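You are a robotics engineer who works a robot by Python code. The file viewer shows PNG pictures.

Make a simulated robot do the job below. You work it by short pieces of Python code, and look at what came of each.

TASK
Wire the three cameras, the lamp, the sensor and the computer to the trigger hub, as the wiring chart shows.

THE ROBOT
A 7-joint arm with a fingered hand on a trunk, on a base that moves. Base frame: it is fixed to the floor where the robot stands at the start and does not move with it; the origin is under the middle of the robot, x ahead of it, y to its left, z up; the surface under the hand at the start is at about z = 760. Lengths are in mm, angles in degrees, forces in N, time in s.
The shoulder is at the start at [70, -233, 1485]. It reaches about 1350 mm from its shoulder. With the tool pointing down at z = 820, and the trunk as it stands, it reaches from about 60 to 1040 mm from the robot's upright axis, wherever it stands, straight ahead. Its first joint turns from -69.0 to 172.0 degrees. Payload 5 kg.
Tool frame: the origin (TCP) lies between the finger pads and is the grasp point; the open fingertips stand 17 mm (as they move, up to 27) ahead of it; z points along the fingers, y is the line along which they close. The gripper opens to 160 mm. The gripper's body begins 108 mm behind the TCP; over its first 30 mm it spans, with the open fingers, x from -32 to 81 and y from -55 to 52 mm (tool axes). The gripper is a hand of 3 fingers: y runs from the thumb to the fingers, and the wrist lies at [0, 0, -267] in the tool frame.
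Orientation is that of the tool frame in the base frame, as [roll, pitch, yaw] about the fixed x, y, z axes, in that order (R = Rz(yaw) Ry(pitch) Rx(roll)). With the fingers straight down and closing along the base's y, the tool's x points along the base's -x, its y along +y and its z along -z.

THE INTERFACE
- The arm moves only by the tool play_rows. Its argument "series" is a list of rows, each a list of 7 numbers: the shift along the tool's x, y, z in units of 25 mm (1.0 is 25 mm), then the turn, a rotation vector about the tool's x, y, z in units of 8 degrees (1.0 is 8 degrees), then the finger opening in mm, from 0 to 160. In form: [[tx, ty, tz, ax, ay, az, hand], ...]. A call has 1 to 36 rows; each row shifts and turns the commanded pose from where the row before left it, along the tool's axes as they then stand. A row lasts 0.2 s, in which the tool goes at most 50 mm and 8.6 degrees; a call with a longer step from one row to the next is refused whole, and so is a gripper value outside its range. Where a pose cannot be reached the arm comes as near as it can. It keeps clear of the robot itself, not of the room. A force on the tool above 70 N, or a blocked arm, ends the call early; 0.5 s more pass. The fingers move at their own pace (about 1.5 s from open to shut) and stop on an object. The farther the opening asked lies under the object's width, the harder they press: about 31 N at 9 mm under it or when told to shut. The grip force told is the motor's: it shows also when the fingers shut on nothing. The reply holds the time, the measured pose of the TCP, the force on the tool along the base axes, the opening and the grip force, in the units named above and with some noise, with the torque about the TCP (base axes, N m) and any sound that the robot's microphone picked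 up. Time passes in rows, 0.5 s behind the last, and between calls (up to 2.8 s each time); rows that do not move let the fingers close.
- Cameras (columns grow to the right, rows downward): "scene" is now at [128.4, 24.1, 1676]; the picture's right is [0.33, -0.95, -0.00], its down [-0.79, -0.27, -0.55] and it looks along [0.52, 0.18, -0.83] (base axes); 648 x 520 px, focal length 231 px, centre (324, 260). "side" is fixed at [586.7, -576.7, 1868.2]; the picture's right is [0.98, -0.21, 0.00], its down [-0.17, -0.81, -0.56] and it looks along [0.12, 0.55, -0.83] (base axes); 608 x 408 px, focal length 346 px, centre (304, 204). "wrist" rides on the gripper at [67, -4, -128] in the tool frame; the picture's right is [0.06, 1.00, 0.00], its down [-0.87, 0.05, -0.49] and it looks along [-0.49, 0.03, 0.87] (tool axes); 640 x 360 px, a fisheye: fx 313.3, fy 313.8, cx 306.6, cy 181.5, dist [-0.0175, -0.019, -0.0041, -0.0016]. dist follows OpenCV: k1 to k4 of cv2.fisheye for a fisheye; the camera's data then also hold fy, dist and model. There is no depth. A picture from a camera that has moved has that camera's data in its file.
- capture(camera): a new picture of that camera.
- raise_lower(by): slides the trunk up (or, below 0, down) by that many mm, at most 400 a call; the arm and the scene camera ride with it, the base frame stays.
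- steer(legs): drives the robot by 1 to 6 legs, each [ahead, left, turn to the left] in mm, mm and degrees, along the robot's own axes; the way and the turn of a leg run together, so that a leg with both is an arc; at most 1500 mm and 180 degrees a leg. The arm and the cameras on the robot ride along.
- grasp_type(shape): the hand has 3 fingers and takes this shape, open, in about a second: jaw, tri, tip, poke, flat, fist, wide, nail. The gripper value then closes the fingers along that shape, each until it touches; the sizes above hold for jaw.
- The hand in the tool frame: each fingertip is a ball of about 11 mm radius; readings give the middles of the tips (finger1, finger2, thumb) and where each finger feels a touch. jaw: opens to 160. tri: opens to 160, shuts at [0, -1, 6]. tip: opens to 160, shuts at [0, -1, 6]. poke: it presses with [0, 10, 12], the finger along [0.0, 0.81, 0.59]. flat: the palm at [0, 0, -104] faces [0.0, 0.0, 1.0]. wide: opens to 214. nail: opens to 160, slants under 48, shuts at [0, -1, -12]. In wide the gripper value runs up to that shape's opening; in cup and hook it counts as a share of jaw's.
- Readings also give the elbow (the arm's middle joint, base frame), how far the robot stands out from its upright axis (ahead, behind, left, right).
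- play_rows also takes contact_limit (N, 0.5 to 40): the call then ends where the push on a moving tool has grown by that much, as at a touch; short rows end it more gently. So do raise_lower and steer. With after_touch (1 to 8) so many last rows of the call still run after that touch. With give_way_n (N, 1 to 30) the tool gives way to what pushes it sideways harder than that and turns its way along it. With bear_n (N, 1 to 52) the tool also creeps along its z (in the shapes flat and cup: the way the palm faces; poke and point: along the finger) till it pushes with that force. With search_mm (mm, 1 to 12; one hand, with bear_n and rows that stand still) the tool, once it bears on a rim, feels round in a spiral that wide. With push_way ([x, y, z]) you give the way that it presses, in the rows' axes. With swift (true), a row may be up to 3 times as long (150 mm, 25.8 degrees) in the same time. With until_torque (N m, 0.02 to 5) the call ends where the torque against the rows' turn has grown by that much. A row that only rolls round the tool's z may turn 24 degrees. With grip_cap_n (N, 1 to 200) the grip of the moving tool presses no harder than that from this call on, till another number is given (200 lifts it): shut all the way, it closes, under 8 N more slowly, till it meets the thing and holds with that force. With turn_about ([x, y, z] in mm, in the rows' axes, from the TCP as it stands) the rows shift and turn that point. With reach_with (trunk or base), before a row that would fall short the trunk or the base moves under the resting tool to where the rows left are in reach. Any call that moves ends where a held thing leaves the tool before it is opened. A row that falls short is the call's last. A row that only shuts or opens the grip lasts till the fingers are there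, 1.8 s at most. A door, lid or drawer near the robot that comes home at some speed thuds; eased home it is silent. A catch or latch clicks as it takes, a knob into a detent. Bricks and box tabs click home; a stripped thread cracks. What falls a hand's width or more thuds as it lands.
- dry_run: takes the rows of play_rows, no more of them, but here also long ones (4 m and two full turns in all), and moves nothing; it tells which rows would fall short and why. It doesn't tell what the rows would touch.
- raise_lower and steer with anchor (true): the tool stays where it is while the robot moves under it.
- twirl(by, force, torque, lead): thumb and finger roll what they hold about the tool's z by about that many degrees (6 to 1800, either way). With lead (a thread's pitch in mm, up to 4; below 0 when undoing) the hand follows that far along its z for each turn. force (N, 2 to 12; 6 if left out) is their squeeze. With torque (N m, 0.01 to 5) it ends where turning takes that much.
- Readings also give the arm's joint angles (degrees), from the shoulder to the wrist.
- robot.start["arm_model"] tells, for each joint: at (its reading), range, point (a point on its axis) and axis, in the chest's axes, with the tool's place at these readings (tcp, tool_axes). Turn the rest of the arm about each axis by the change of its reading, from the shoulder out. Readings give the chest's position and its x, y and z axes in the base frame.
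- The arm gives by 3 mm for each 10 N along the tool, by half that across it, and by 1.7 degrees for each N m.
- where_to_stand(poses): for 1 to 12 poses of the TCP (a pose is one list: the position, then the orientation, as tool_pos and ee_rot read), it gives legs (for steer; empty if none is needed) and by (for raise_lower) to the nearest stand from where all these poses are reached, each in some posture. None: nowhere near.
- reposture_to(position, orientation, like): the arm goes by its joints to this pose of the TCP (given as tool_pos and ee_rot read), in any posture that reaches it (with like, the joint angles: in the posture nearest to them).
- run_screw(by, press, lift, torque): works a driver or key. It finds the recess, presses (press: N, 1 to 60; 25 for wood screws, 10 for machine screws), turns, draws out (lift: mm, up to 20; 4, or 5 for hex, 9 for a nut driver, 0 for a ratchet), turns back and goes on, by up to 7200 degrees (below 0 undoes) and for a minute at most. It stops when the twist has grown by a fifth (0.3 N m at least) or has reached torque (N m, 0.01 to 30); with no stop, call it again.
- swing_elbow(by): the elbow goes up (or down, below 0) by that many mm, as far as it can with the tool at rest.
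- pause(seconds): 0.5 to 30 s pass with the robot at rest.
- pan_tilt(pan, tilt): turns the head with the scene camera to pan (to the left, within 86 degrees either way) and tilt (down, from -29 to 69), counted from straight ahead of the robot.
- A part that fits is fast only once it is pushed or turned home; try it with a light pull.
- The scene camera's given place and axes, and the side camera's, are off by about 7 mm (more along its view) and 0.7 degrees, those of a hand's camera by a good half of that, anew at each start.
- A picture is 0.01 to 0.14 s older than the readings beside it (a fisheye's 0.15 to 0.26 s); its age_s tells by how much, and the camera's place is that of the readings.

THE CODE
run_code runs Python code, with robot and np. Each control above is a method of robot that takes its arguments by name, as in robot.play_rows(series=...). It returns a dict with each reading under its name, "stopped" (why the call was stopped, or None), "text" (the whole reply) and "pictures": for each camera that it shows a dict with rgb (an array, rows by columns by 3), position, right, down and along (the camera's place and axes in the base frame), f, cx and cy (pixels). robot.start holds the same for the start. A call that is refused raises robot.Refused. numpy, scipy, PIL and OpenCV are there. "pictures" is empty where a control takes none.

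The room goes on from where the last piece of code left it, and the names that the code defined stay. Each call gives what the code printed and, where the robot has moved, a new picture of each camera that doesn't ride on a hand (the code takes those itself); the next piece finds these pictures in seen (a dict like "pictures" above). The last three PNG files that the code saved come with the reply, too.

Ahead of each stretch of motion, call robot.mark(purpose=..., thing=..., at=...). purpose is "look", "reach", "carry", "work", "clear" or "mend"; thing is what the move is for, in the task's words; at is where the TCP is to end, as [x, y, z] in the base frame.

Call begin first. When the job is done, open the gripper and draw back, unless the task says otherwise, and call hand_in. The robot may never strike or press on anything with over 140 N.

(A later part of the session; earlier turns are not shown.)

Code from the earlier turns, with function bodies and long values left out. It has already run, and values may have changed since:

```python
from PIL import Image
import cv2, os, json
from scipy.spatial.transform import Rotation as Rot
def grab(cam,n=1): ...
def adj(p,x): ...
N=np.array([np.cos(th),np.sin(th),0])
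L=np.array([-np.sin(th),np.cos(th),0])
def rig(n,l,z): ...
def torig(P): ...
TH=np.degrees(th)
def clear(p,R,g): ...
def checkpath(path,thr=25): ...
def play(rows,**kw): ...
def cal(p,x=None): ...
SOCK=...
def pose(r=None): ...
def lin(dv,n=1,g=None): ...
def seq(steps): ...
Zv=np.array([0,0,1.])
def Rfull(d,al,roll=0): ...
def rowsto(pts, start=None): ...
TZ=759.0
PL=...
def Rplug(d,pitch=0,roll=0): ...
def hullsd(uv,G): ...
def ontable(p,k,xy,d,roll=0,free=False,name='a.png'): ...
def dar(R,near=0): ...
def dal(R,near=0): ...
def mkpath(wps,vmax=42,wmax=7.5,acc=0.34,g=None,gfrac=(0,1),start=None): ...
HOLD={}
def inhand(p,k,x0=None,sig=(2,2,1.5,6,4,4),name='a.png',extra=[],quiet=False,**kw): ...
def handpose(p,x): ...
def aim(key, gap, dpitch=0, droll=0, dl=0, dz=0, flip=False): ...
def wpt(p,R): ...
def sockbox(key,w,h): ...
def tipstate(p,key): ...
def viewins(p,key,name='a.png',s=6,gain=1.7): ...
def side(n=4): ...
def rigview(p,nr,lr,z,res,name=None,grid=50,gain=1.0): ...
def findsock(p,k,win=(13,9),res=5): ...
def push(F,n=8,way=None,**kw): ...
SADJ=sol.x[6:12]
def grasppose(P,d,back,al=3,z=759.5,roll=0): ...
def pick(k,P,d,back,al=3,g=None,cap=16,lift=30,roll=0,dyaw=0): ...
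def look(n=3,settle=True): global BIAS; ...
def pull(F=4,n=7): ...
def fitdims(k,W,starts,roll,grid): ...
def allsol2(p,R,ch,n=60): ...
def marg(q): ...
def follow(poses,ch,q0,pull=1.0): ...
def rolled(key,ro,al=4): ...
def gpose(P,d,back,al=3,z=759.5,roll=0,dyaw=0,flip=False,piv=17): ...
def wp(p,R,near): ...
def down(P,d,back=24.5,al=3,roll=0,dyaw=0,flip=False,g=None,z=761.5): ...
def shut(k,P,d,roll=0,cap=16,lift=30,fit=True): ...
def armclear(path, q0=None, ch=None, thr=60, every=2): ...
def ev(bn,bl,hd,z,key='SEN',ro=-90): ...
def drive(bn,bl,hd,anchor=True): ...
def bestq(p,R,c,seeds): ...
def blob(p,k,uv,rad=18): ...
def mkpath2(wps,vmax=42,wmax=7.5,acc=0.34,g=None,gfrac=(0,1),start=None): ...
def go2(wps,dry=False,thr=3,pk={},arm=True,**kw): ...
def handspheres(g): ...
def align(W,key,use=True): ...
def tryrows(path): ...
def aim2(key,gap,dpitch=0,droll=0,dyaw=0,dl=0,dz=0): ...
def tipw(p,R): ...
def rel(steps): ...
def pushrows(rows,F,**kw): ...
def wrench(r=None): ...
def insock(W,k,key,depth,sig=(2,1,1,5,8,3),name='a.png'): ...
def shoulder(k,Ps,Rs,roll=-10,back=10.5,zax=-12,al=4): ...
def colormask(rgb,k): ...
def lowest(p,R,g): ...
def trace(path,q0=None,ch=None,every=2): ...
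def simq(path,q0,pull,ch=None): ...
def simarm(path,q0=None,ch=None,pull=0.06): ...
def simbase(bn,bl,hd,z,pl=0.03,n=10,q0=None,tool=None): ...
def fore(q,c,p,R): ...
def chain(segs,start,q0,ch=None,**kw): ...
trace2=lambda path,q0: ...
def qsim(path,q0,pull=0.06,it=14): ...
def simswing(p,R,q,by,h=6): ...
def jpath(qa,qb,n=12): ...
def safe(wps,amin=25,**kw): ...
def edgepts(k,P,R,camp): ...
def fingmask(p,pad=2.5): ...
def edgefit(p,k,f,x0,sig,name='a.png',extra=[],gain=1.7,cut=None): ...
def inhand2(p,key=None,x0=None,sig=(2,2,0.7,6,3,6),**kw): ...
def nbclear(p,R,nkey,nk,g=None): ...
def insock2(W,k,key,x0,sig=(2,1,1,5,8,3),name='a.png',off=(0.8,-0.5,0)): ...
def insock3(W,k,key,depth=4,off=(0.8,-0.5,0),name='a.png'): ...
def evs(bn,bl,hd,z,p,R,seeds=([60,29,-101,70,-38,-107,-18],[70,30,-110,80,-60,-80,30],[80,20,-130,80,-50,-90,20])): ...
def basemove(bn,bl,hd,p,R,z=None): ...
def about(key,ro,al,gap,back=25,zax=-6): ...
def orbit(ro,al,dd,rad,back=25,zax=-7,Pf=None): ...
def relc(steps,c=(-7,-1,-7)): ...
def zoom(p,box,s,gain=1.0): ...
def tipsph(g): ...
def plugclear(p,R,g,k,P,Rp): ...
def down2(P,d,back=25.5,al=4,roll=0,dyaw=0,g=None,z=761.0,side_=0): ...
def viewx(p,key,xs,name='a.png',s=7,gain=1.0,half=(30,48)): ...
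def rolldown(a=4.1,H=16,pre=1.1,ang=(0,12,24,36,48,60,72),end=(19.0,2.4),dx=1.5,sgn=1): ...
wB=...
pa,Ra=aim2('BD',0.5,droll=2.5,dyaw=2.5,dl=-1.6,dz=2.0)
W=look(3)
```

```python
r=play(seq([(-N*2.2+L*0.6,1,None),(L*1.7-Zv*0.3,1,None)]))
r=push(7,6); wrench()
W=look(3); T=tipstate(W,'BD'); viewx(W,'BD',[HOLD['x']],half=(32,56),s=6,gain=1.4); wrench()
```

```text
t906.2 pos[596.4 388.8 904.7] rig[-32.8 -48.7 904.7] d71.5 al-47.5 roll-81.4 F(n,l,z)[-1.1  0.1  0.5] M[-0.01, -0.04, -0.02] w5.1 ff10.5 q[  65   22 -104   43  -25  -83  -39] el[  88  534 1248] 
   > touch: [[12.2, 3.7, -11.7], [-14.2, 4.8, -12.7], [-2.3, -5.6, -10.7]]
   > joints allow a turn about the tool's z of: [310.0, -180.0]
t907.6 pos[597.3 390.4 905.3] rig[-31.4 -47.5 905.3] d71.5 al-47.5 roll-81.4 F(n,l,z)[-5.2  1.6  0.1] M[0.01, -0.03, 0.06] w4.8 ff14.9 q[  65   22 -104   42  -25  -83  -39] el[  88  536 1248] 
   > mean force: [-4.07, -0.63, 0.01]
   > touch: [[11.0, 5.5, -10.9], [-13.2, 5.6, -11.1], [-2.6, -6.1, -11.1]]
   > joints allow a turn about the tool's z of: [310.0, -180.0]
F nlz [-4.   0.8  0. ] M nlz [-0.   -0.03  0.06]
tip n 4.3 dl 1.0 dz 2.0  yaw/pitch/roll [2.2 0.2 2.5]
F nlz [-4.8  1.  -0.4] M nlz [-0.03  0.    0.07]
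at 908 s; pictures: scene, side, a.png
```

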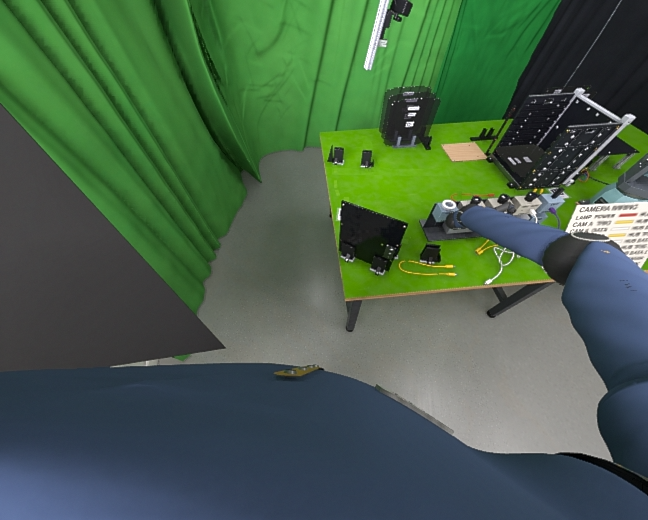

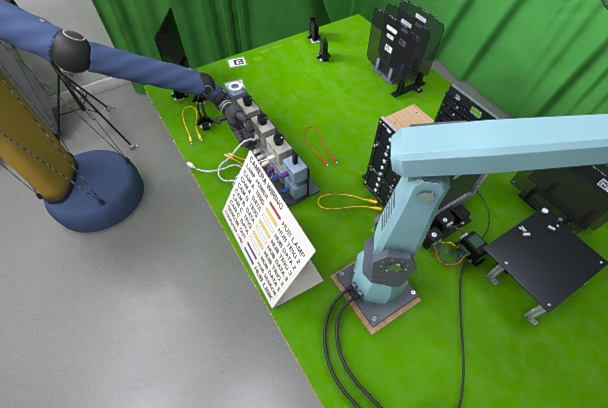

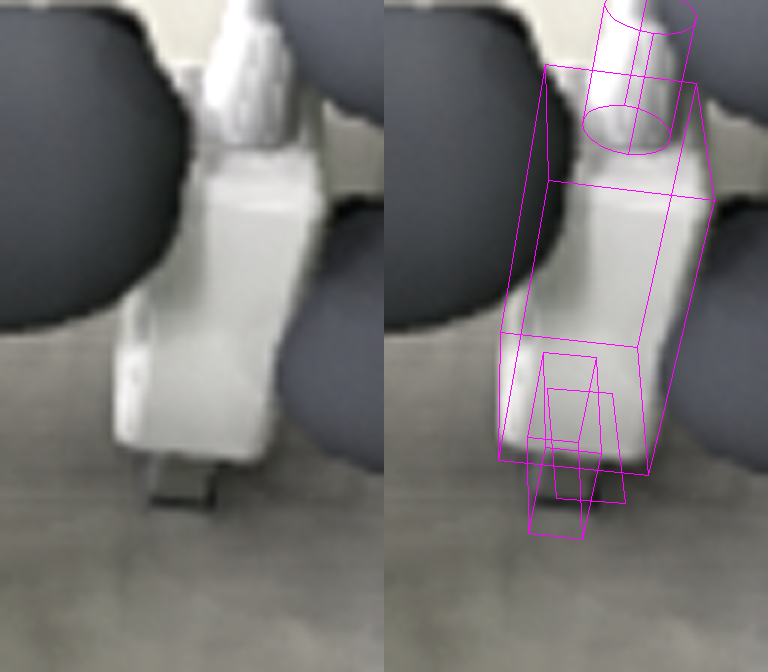

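```python
r=pushrows(seq([(L*0.6,2,None),(0*Zv,8,None)]),19,grip_cap_n=22); wrench()
W=look(3,settle=False); T=tipstate(W,'BD'); viewx(W,'BD',[HOLD['x']],half=(32,56),s=6,gain=1.4)
Image.fromarray(np.clip(W['rgb']*1.2,0,255).astype(np.uint8)).resize((1280,720),Image.BICUBIC).save('b.png')
```

```text
t910.3 pos[600.2 387.8 906.4] rig[-29.6 -50.9 906.4] d72.4 al-48.1 roll-81.7 F(n,l,z)[-18.3   1.6   2.3] M[-0.05, -0.12, 0.17] w4.6 ff21.9 q[  65   21 -105   41  -24  -82  -39] el[  89  543 1247] 
   > mean force: [-17.51, -4.85, 2.27]
   > touch: [[12.7, 5.1, -10.4], [-13.5, 5.5, -11.8], [-3.7, -5.8, -6.6]]
   > joints allow a turn about the tool's z of: [300.0, -180.0]
F nlz [-18.1   1.4   2.3] M nlz [-0.09 -0.1   0.17]
tip n 5.8 dl 0.7 dz 1.5  yaw/pitch/roll [ 2.4 -0.   2.3]
at 911 s; pictures: scene, side, a.png, b.png
```

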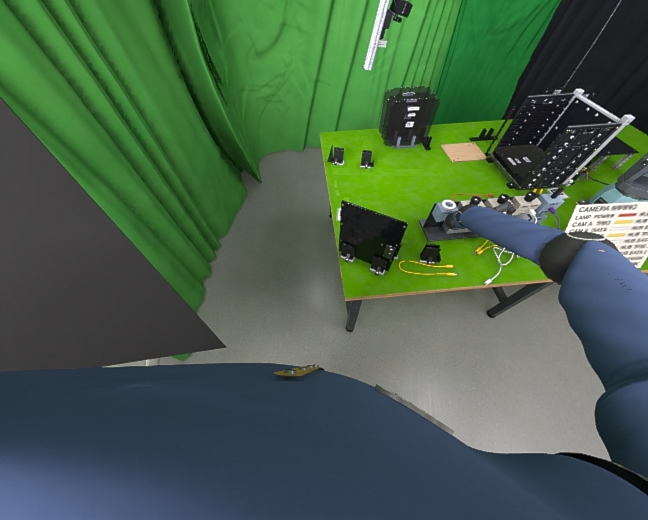

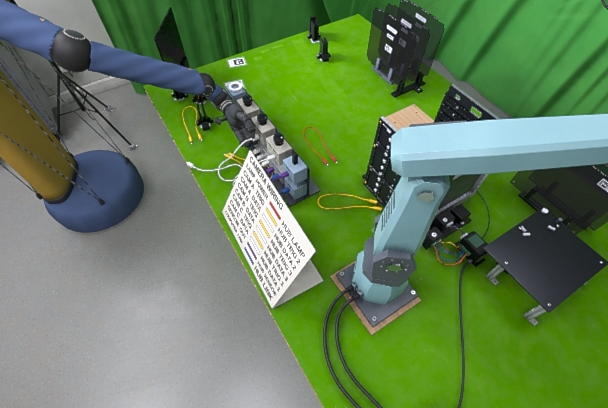

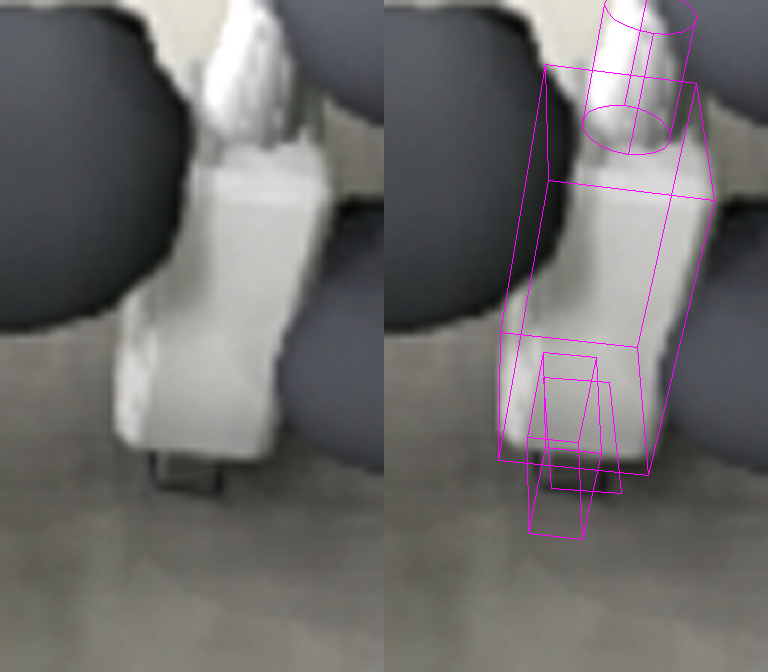

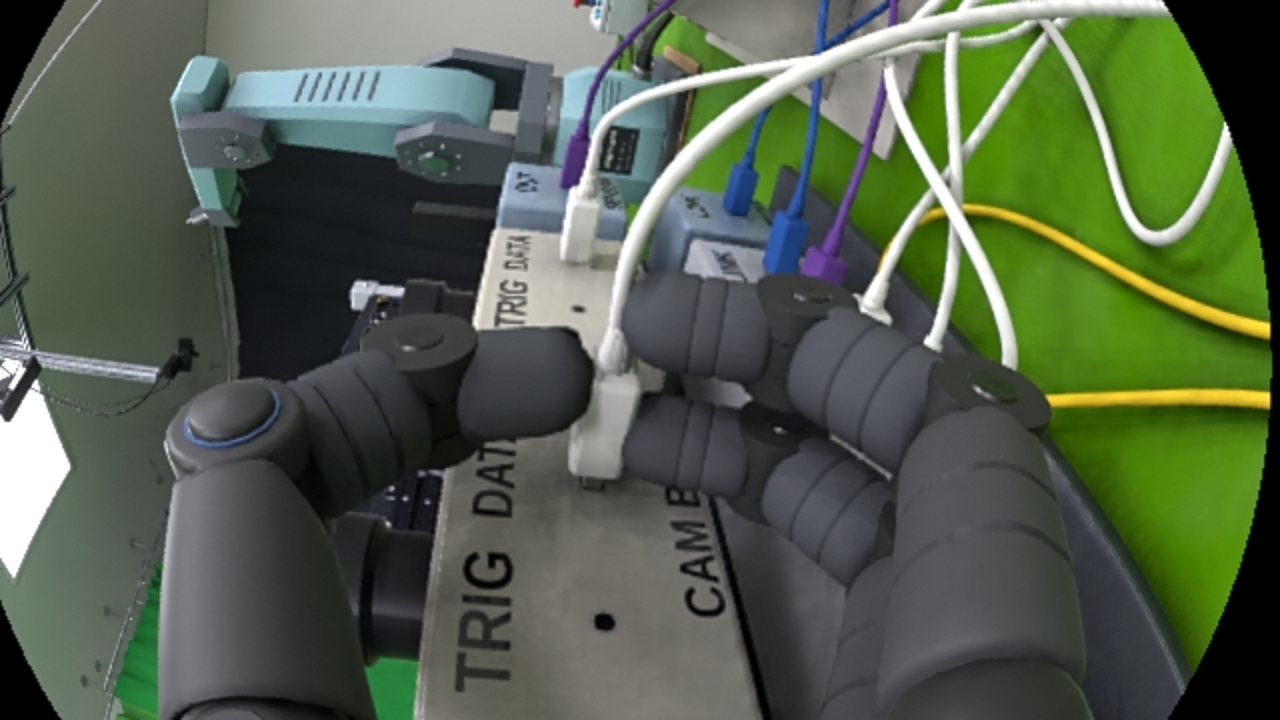

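```python
W=look(4,settle=False)
xs,Ps2,Rs2=insock3(W,'white','BD',depth=3.3,off=(1.2,0.0,1.6),name='a.png')
x2=inhand2(W,'BD',name='b.png',cut=0.5,sig=(2,2,1,6,6,6)); P,R=handpose(W,x2); print(Rot.from_matrix(Rplug(TH).T@R).as_euler('ZYX',degrees=True).round(1), torig(P)-[0,*SOCK['BD']])
```

```text
in socket depth,dl,dz,yaw,pitch,roll [ 2.2 -0.5 -0.2 -4.5  1.2  3.6] 0.32 42
front in tool [-23.7  -2.7  -6.6] rear [  2.2  -0.1 -10.5]
in hand [-24.6  -2.7  -6.6  -5.5   1.1  88.7] rms 0.39 42
[2.9 0.7 4.2] [-5.22855537  0.15515676  1.46133102]
at 911 s; pictures: a.png, b.png
```

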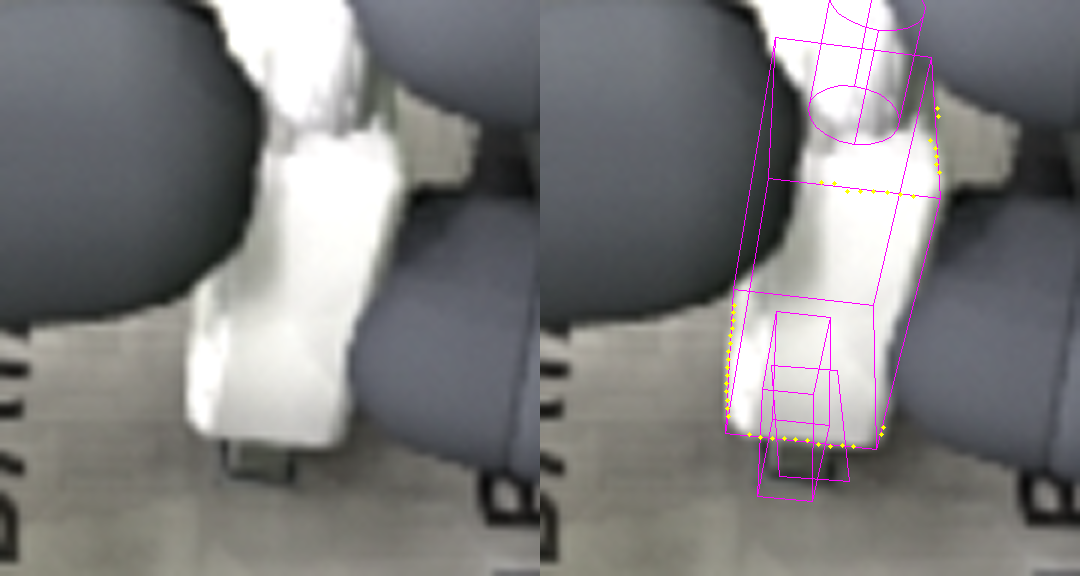

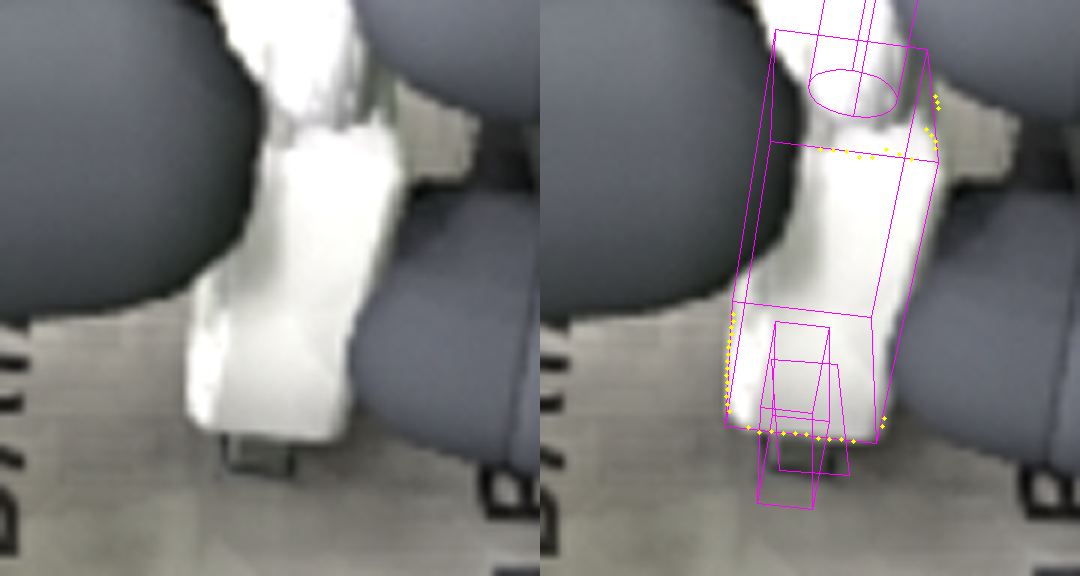

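```python
HOLD['x']=np.array([-24.6,-2.7,-6.6,-5.5,1.5,88])
rows=rel([(Zv*0.5+L*0.4,(-4.5,0,0),3)])
p,R=pose(); T=tipw(p,R); dR=Rot.from_rotvec(np.radians(-4.5*N)).as_matrix(); print({k:round(v) for k,v in clear(T+dR@(p-T),dR@R,5).items() if v<30})
r=pushrows(rows,8); wrench()
r=pushrows(lin([0,0,0],8),19); wrench()
W=look(3,settle=False); T=tipstate(W,'BD'); viewx(W,'BD',[HOLD['x']],half=(32,56),s=6,gain=1.4)
```

```text
{'rig': 2, 'lens': 13, 'clamp1': 16}
t911.4 pos[601.  390.1 905.8] rig[-28.1 -49.  905.8] d100.7 al-76.8 roll-83.0 F(n,l,z)[-8.4 -0.8 -0.4] M[-0.02, -0.01, 0.07] w3.9 ff22.2 q[  64   19 -108   38  -23  -84  -39] el[  93  557 1239] 
   > touch: [[11.8, 4.7, -10.8], [-13.6, 5.7, -10.6], [-2.1, -5.3, -9.9]]
   > joints allow a turn about the tool's z of: [290.0, -170.0]
F nlz [-8.4 -0.8 -0.4] M nlz [-0.02 -0.    0.07]
t913.4 pos[604.7 391.6 904.8] rig[-24.1 -48.8 904.8] d101.7 al-77.6 roll-83.0 F(n,l,z)[-19.    1.    0.9] M[0.03, -0.03, 0.27] w4.1 ff21.6 q[  64   18 -108   36  -22  -82  -39] el[  97  569 1234] 
   > mean force: [-12.44, -3.98, 0.13]
   > touch: [[12.6, 5.5, -10.8], [-14.0, 5.5, -11.4], [-3.2, -6.3, -9.9]]
   > joints allow a turn about the tool's z of: [280.0, -160.0]
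   > heard: snap
F nlz [-13.1   0.5   0.1] M nlz [ 0.02 -0.04  0.27]
tip n 11.0 dl 0.8 dz 1.4  yaw/pitch/roll [ 2.6  1.2 -0.7]
at 913 s; pictures: scene, side, a.png
```

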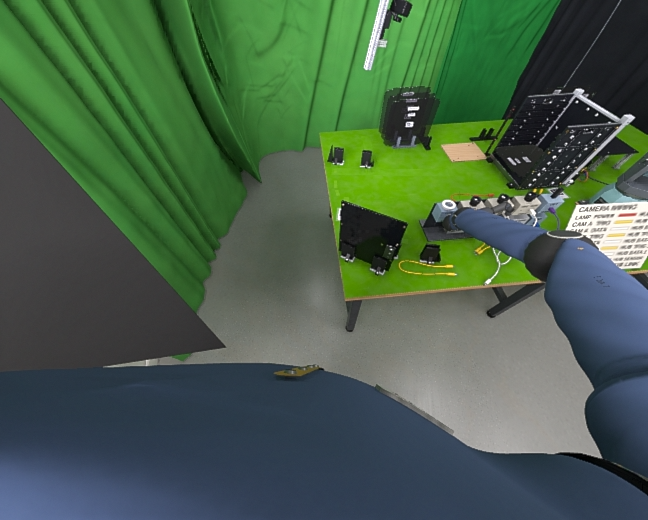

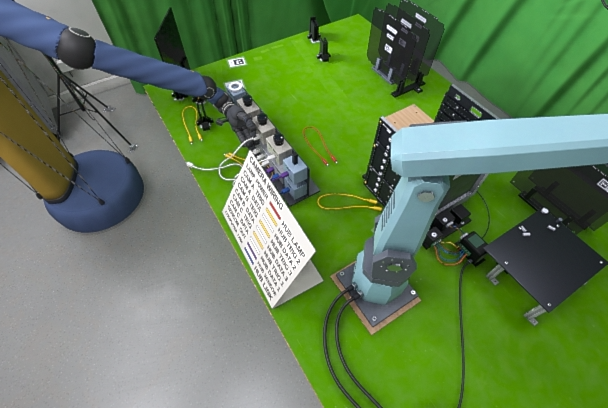

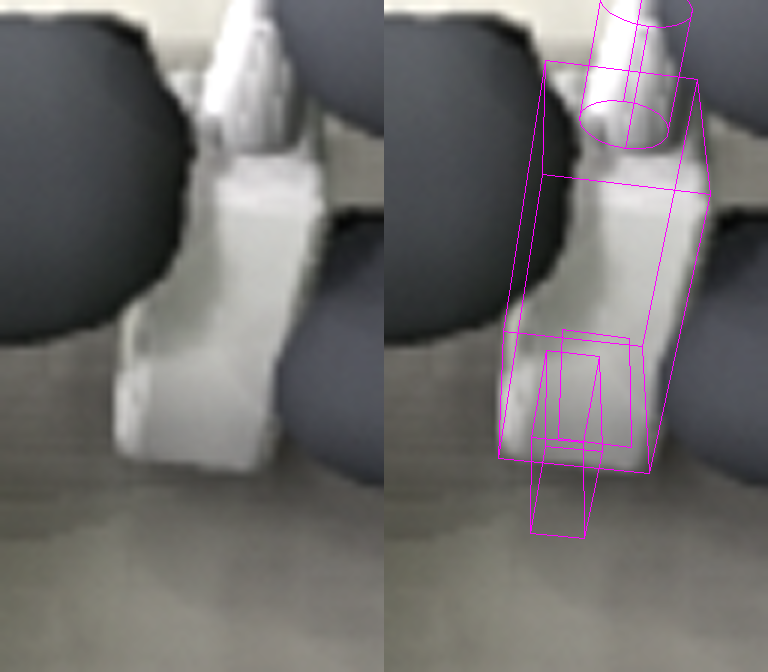

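```python
r=pull(3.2,8); wrench()
W=look(2,settle=False); viewx(W,'BD',[HOLD['x']],name='c.png',half=(32,56),s=6,gain=1.4); T=tipstate(W,'BD')
if T[0]>7:
    robot.mark(purpose='clear',thing='white cable plug in camera B DATA',at=[float(v) for v in rig(-125,60,900)])
    p,R=pose(); dR=Rot.from_rotvec(np.radians(5*N)).as_matrix()
    r=play(rowsto([(p,R,20,1),(p-N*4+L*10,dR@R,22,1)]))
    wps=[(rig(-48,-12,914),28,0,-74),(rig(-80,25,925),34,18,-52),(rig(-110,50,915),55,16,-22),(rig(-125,60,895),85,6,0)]
    path=mkpath2(wps); print(checkpath(path,40),simarm(path),tryrows(path))
```

```text
t915.2 pos[604.3 391.3 908.1] rig[-24.5 -48.9 908.1] d103.1 al-79.2 roll-83.1 F(n,l,z)[ 4.  -0.7 -1.2] M[-0.02, 0.02, -0.05] w4.0 ff22.0 q[  64   19 -108   38  -23  -84  -39] el[  94  561 1242] 
   > mean force: [3.43, -1.06, -0.6]
   > touch: [[11.3, 3.8, -11.0], [-13.8, 4.7, -11.3], [-2.3, -5.4, -11.4]]
   > joints allow a turn about the tool's z of: [290.0, -170.0]
F nlz [ 2.9 -2.2 -0.6] M nlz [-0.01  0.03 -0.05]
tip n 6.6 dl 2.1 dz 1.7  yaw/pitch/roll [ 2.2  1.2 -0.8]
at 915 s; pictures: scene, side, c.png
```

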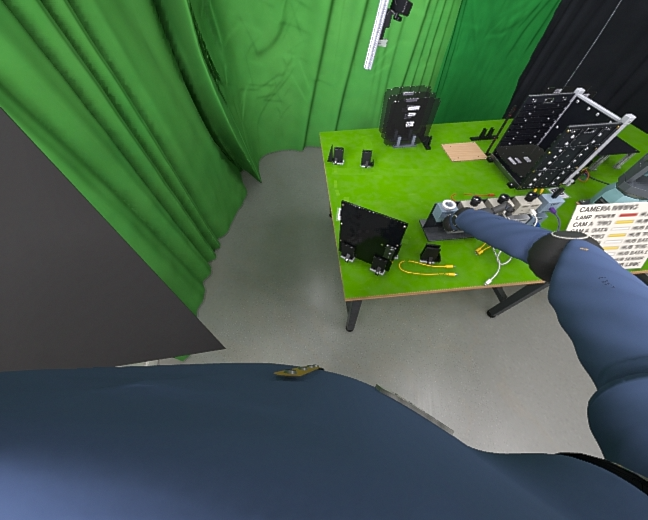

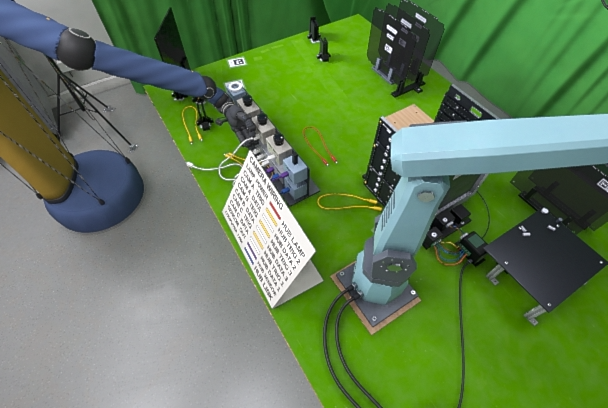

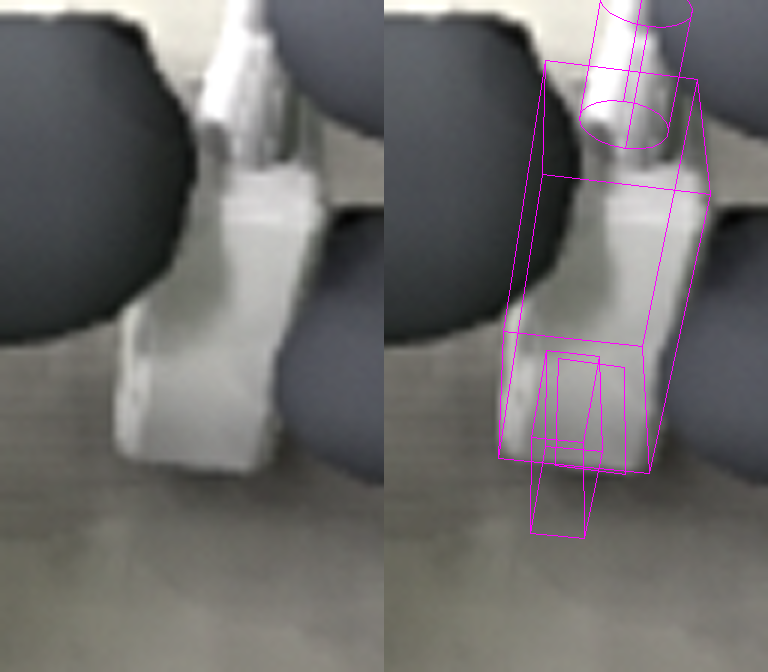

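```python
robot.mark(purpose='clear',thing='white cable plug in camera B DATA',at=[float(v) for v in rig(-125,60,895)])
p,R=pose(); dR=Rot.from_rotvec(np.radians(5*N)).as_matrix()
r=play(rowsto([(p,R,20,1),(p-N*4+L*10,dR@R,22,1)]))
W=look(3,settle=False); xs,_,_=insock3(W,'white','BD',depth=9.5,off=(1.2,0.0,1.6),name='c.png')
wps=[(rig(-48,-12,914),28,0,-74),(rig(-80,25,925),34,18,-52),(rig(-110,50,915),55,16,-22),(rig(-125,60,895),85,6,0)]
path=mkpath2(wps); print(checkpath(path,40),simarm(path),tryrows(path))
```

```text
t917.6 pos[593.8 399.3 906.8] rig[-31.6 -37.9 906.8] d67.3 al-42.9 roll-81.0 F(n,l,z)[ 0.3 -0.6 -0.2] M[-0.02, 0.03, 0.0] w22.7 ff0.1 q[  65   22 -103   45  -26  -84  -38] el[  88  530 1250] 
   > joints allow a turn about the tool's z of: [360.0, -180.0]
in socket depth,dl,dz,yaw,pitch,roll [ 8.8 -0.2  0.3 -4.3  1.2 -0.2] 0.42 107
front in tool [-30.8  -2.8   5.7] rear [-5.  -0.1  1.9]
{'rig': (11, 0), 'lens': (19, 0), 'clamp1': (36, 0)} ('rig', 15, 0.0, array([ 78.,  37., -97.,  50., -71.,   7., -74.]), array([-532.,  145., 1380.])) every row is in reach
at 918 s; pictures: scene, side, c.png
```

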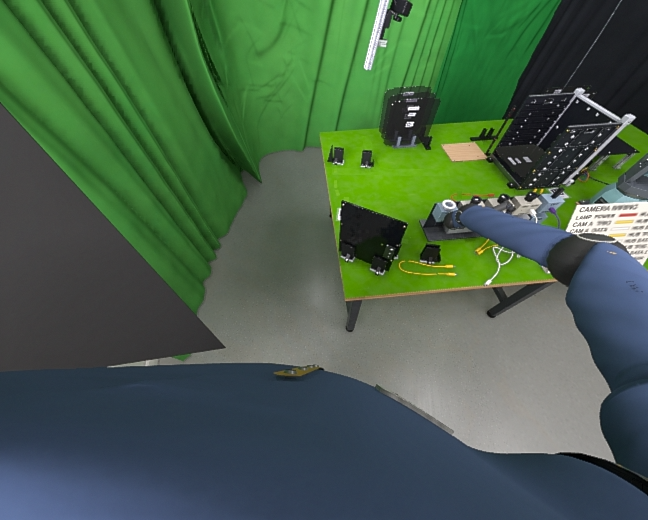

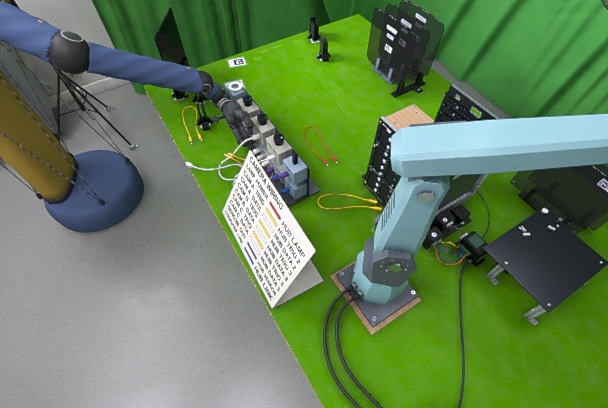

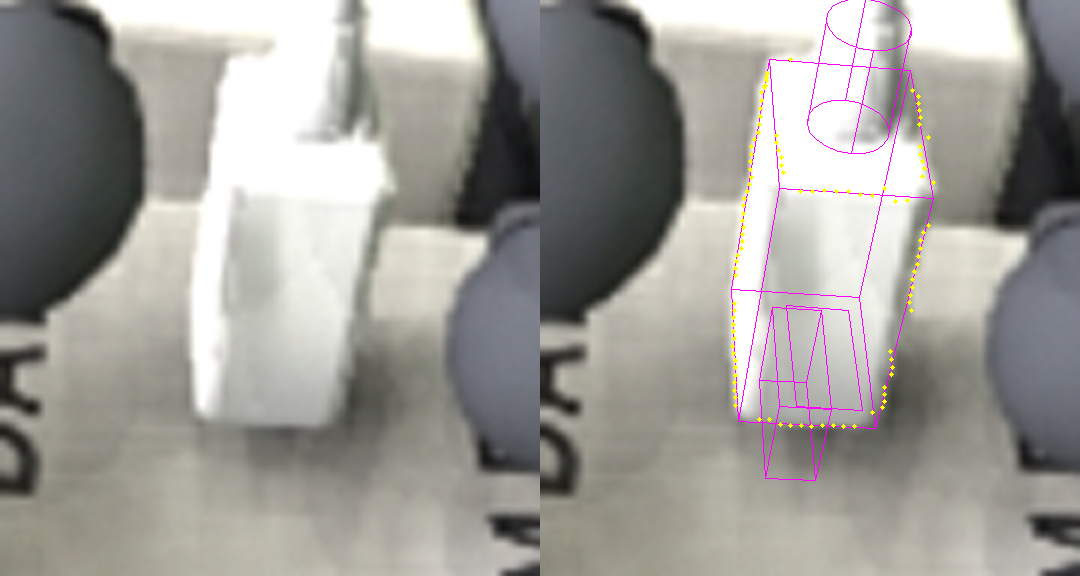

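```python
robot.mark(purpose='reach',thing='yellow cable in front of the hub',at=[float(v) for v in rig(-110,30,762)])
wps=[(rig(-48,-12,914),28,0,-74),(rig(-80,25,925),34,18,-52),(rig(-110,55,915),60,16,-22),(rig(-118,62,880),100,5,0)]
r=safe(wps,amin=10,vmax=38,thr=0)
if r and not r['stopped']:
    r=drive(-765,660,-3.7,anchor=True)
    W=look(4)
    Image.fromarray(np.clip(W['rgb']*1.2,0,255).astype(np.uint8)).resize((1280,720),Image.BICUBIC).save('b.png')
    Sc=adj(grab('scene',3),SADJ); Sd=side(3)
    Image.fromarray(np.hstack([zoom(Sc,(390,200,530,310),5),zoom(Sd,(170,110,280,220),5)])).save('c.png')
    rigview(cal(W),(-260,20),(-150,200),TZ+6,3,'a.png',gain=1.2)
```

```text
arm ('rig', 14, 0.0, array([  79.,   34., -103.,   46.,  -70.,   11.,  -89.]), array([-506.,  163., 1380.]))
near: {'rig': (10, 0), 'lens': (19, 0)}
t922.7 pos[479.1 463.3 879. ] rig[-117.5   61.6  879. ] d99.7 al4.4 roll0.1 F(n,l,z)[ 0.  -0.8  1.3] M[0.0, 0.02, -0.06] w22.8 ff0.1 q[  80   35 -106   50  -68   12  -85] el[  76  418 1392] 
   > joints allow a turn about the tool's z of: [270.0, -110.0]
t927.2 pos[476.7 462.7 878.4] rig[-119.9   61.8  878.4] d99.4 al4.4 roll0.1 F(n,l,z)[-0.  -0.1  0. ] M[-0.03, -0.01, -0.04] w22.8 ff0.1 q[  79   39 -102   81  -68   -2  -62] el[ 144  211 1387] 
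base [-765.  665.] -4.1
at 928 s; pictures: scene, side, b.png, c.png, a.png
```

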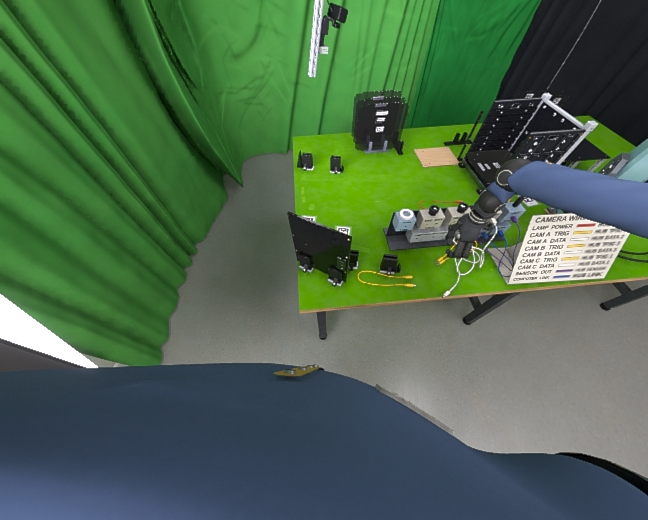

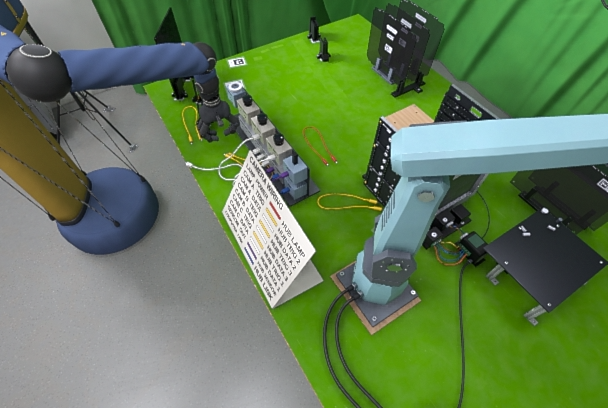

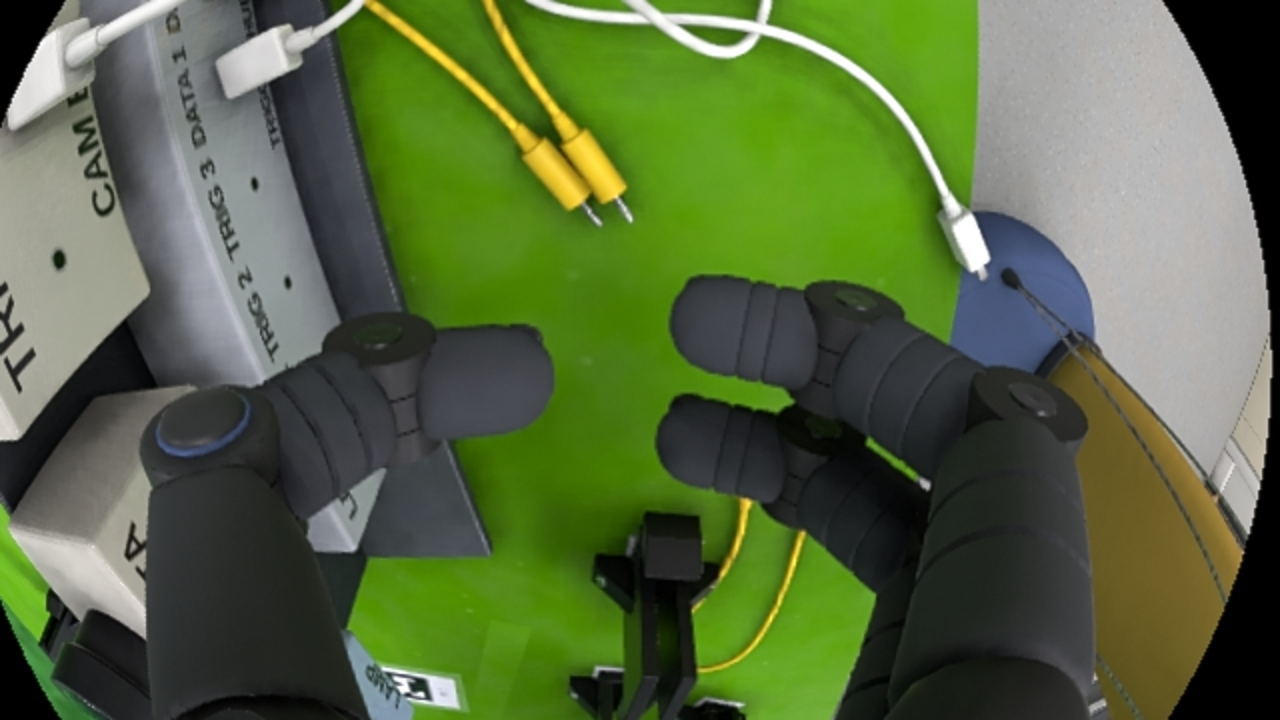

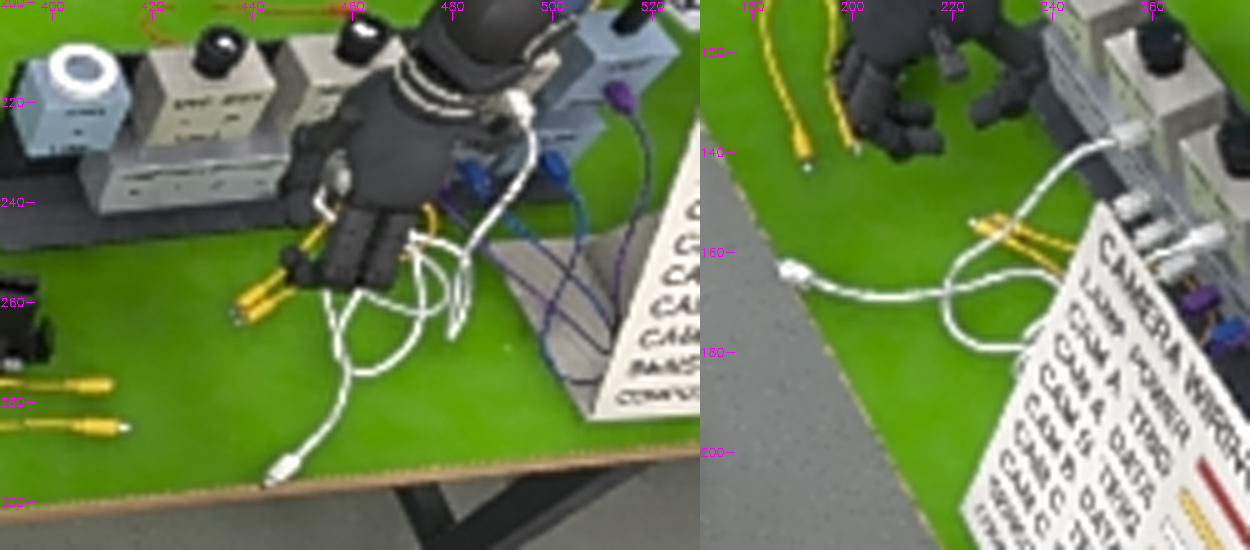

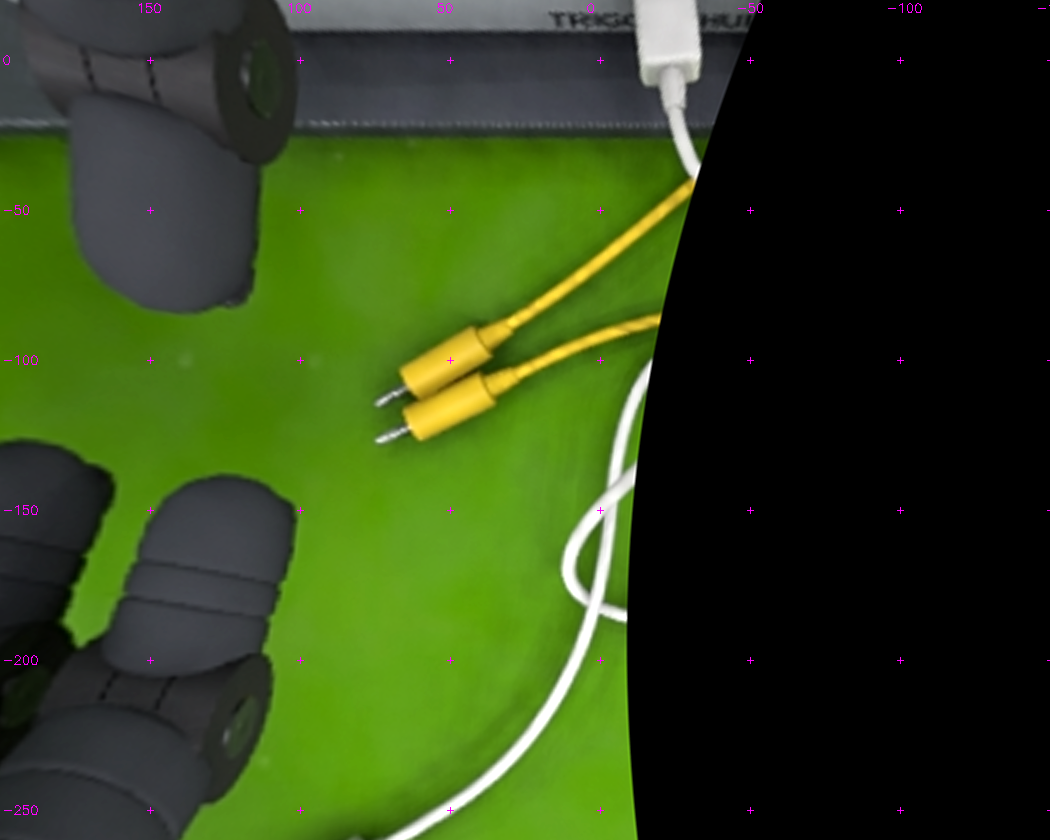

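```python
grid=[dict(w=w,h=w,L=Lb) for w in(12.2,12.8,13.4) for Lb in(27,28,29,30)]
def fitround(W,k,starts,grid):
    out=[]
    q=cal(W); m,vis=colormask(W['rgb'],k)
    return fitdims(k,W,starts,0,grid)
Y1=rig(-101.5,52,0)[:2]; Y2=rig(-116,50,0)[:2]
PL['yellow'].update(w=12.8,h=12.8,L=28.5)
Pi,di=ontable(W,'yellow',Y1,140,name='b.png'); Po,do=ontable(W,'yellow',Y2,135,name='c.png'); print(torig(Pi),torig(Po))
def drawhand(im,p,R,g,nr,lr,res,col=(255,0,0)):
    S=tipsph(g); Q=torig(p+S[:,:3]@R.T)
    for q,r_ in zip(Q[[0,5,10,11,16,21,22,27,32]],S[[0,5,10,11,16,21,22,27,32],3]): cv2.circle(im,(int((lr[1]-q[1])*res),int((nr[1]-q[0])*res)),int(r_*res),col,1)
nr,lr=(-260,20),(-100,170); im=rigview(cal(W),nr,lr,TZ+4,4,None,gain=1.1)
Rg=Rfull(88,2,0); th=rig(-88.5,10,759.5); pg=th-(Rg@np.array([0,-33.7,-12.5]))*[1,1,0]; print(torig(pg),{k:round(v) for k,v in clear(pg,Rg,44).items() if v<40})
drawhand(im,pg,Rg,44,nr,lr,4); drawhand(im,pg+Rg[:,1]*38,Rg,6,nr,lr,4,(0,0,255)); Image.fromarray(im).save('a.png')
```

```text
yellow mid [488.9 457.3 166.7] front [475.  460.5 765.4] rms 0.537
yellow mid [485.6 453.2 137.1] front [475.2 462.9 765.4] rms 0.387
[-122.2956301    60.33763027  765.4       ] [-121.29302777   62.5296766   765.4       ]
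[-119.57555085   23.04570611  759.5       ] {'rig': 39}
at 928 s; pictures: b.png, c.png, a.png
```

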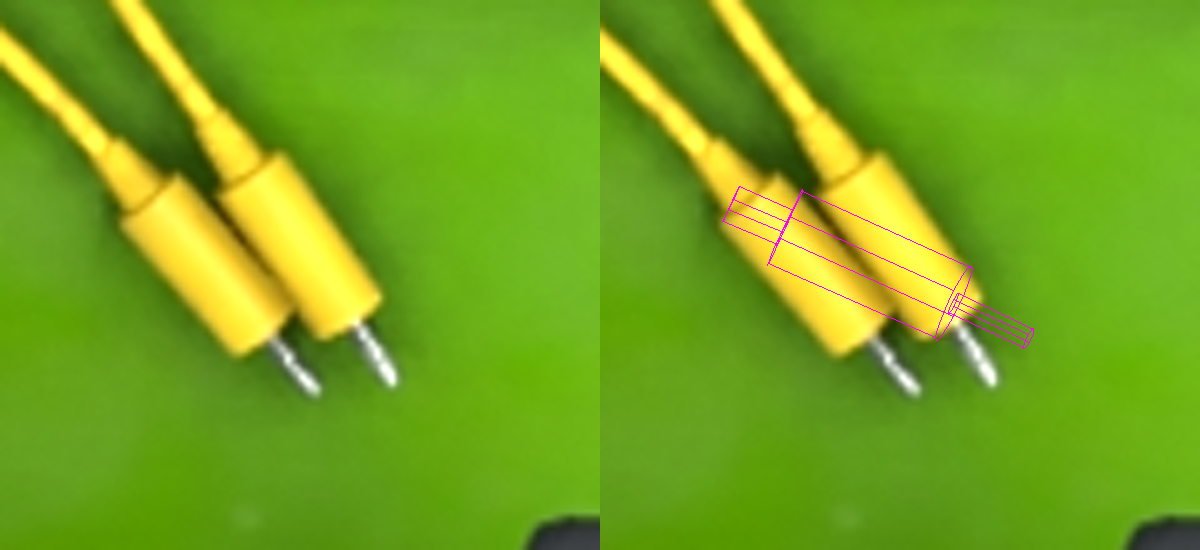

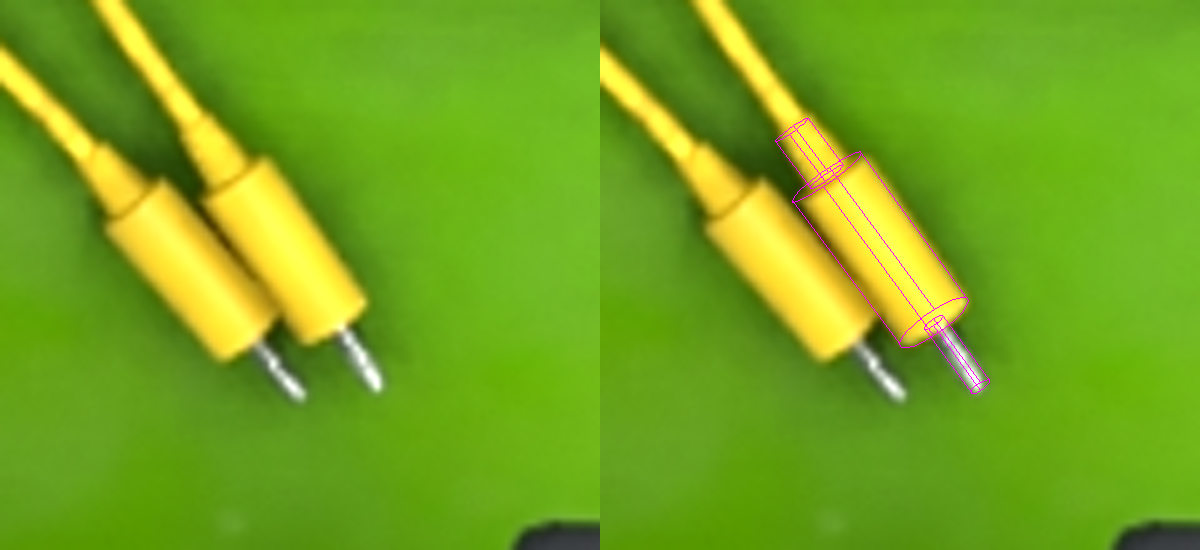

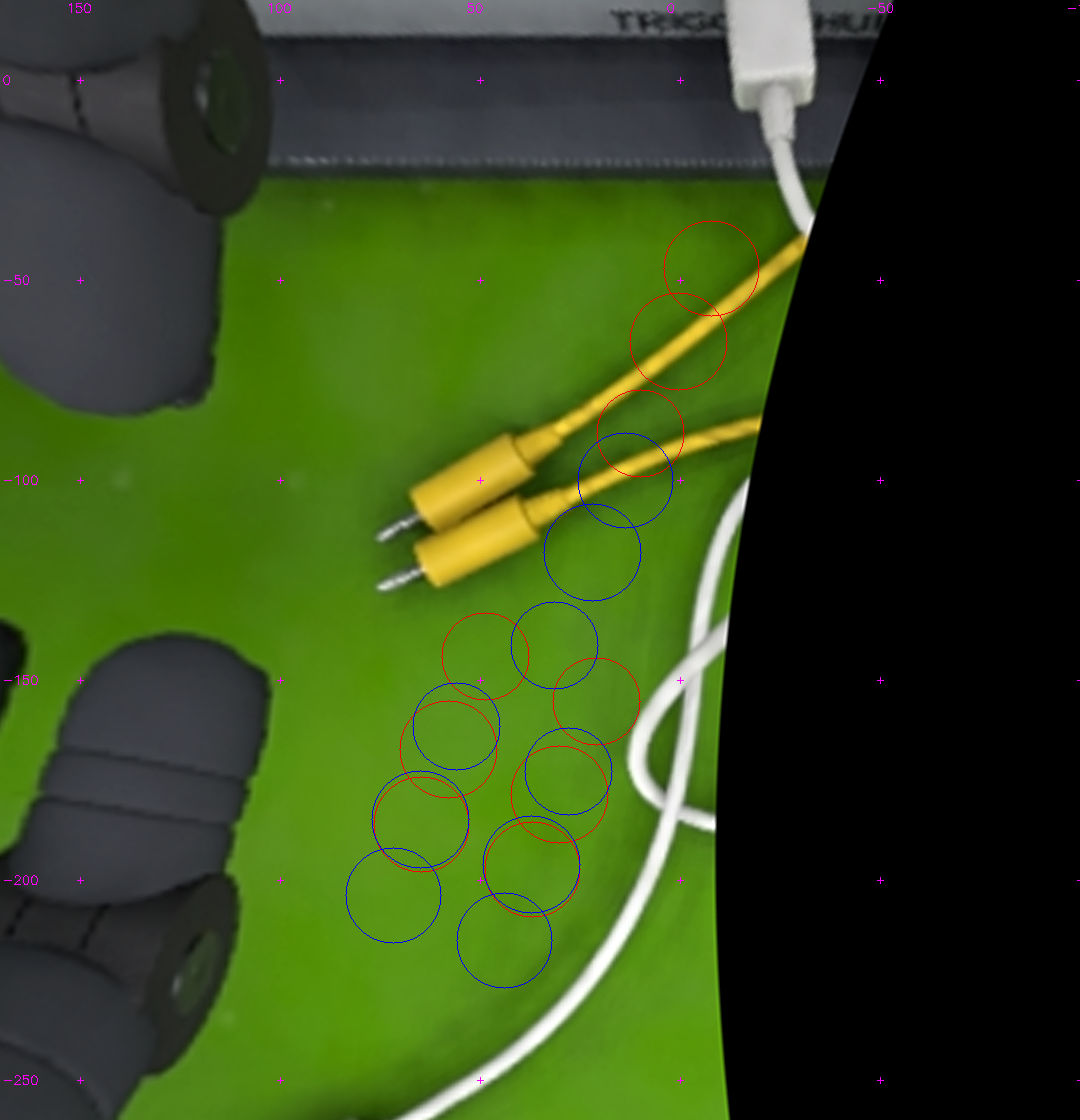

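```python
Rg=Rfull(88,2,0); th=rig(-79,5,760.5); pg=th-(Rg@np.array([0,-33.7,-12.5]))*[1,1,0]
wps=[(pg+Zv*45+L*8,Rg),(pg+Zv*12,Rg)]
r=safe(wps,g=44,gfrac=(0,0.6),vmax=34)
r=play(rowsto([(pg-Zv*3,Rg,44,3)]),contact_limit=2.5)
W=look(3,settle=False); Image.fromarray(np.clip(W['rgb']*1.2,0,255).astype(np.uint8)).resize((1280,720),Image.BICUBIC).save('b.png'); print(r['fingertips'],W['tool'][0][2])
```

```text
arm ('lens', 96, 0.0, array([  72.,   34., -102.,   66.,  -63.,   -3.,  -60.]), array([-493.,  -34., 1324.]))
t929.7 pos[501.4 424.9 773.1] rig[-109.7   17.8  773.1] d88.1 al2.3 roll-0.2 F(n,l,z)[-1.  -1.1  0.8] M[0.01, 0.0, 0.01] w41.5 ff0.0 q[  72   35 -102   68  -62   -4  -59] el[ 154  246 1330] 
   > joints allow a turn about the tool's z of: [250.0, -130.0]
t931.1 pos[501.  425.8 760.2] rig[-109.7   18.8  760.2] d88.1 al1.7 roll-0.0 F(n,l,z)[-0.8  0.7  2. ] M[-0.02, -0.08, 0.0] w42.6 ff0.1 q[  71   34 -102   66  -62   -4  -60] el[ 154  252 1323] STOP:stopped in row 3: the force on the tool changed by as much as was asked; the commanded pose now lies on the row's line, as far along as the tool got
   > touch: [-, -, [-0.4, -86.3, -54.1]]
   > joints allow a turn about the tool's z of: [250.0, -130.0]
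   > stopped in row 3: the force on the tool changed by as much as was asked; the commanded pose now lies on the row's line, as far along as the tool got
[[14.5, 31.8, -12.0], [-15.3, 32.2, -13.2], [-0.6, -33.7, -12.8]] 760.5374192275108
at 931 s; pictures: scene, side, b.png
```

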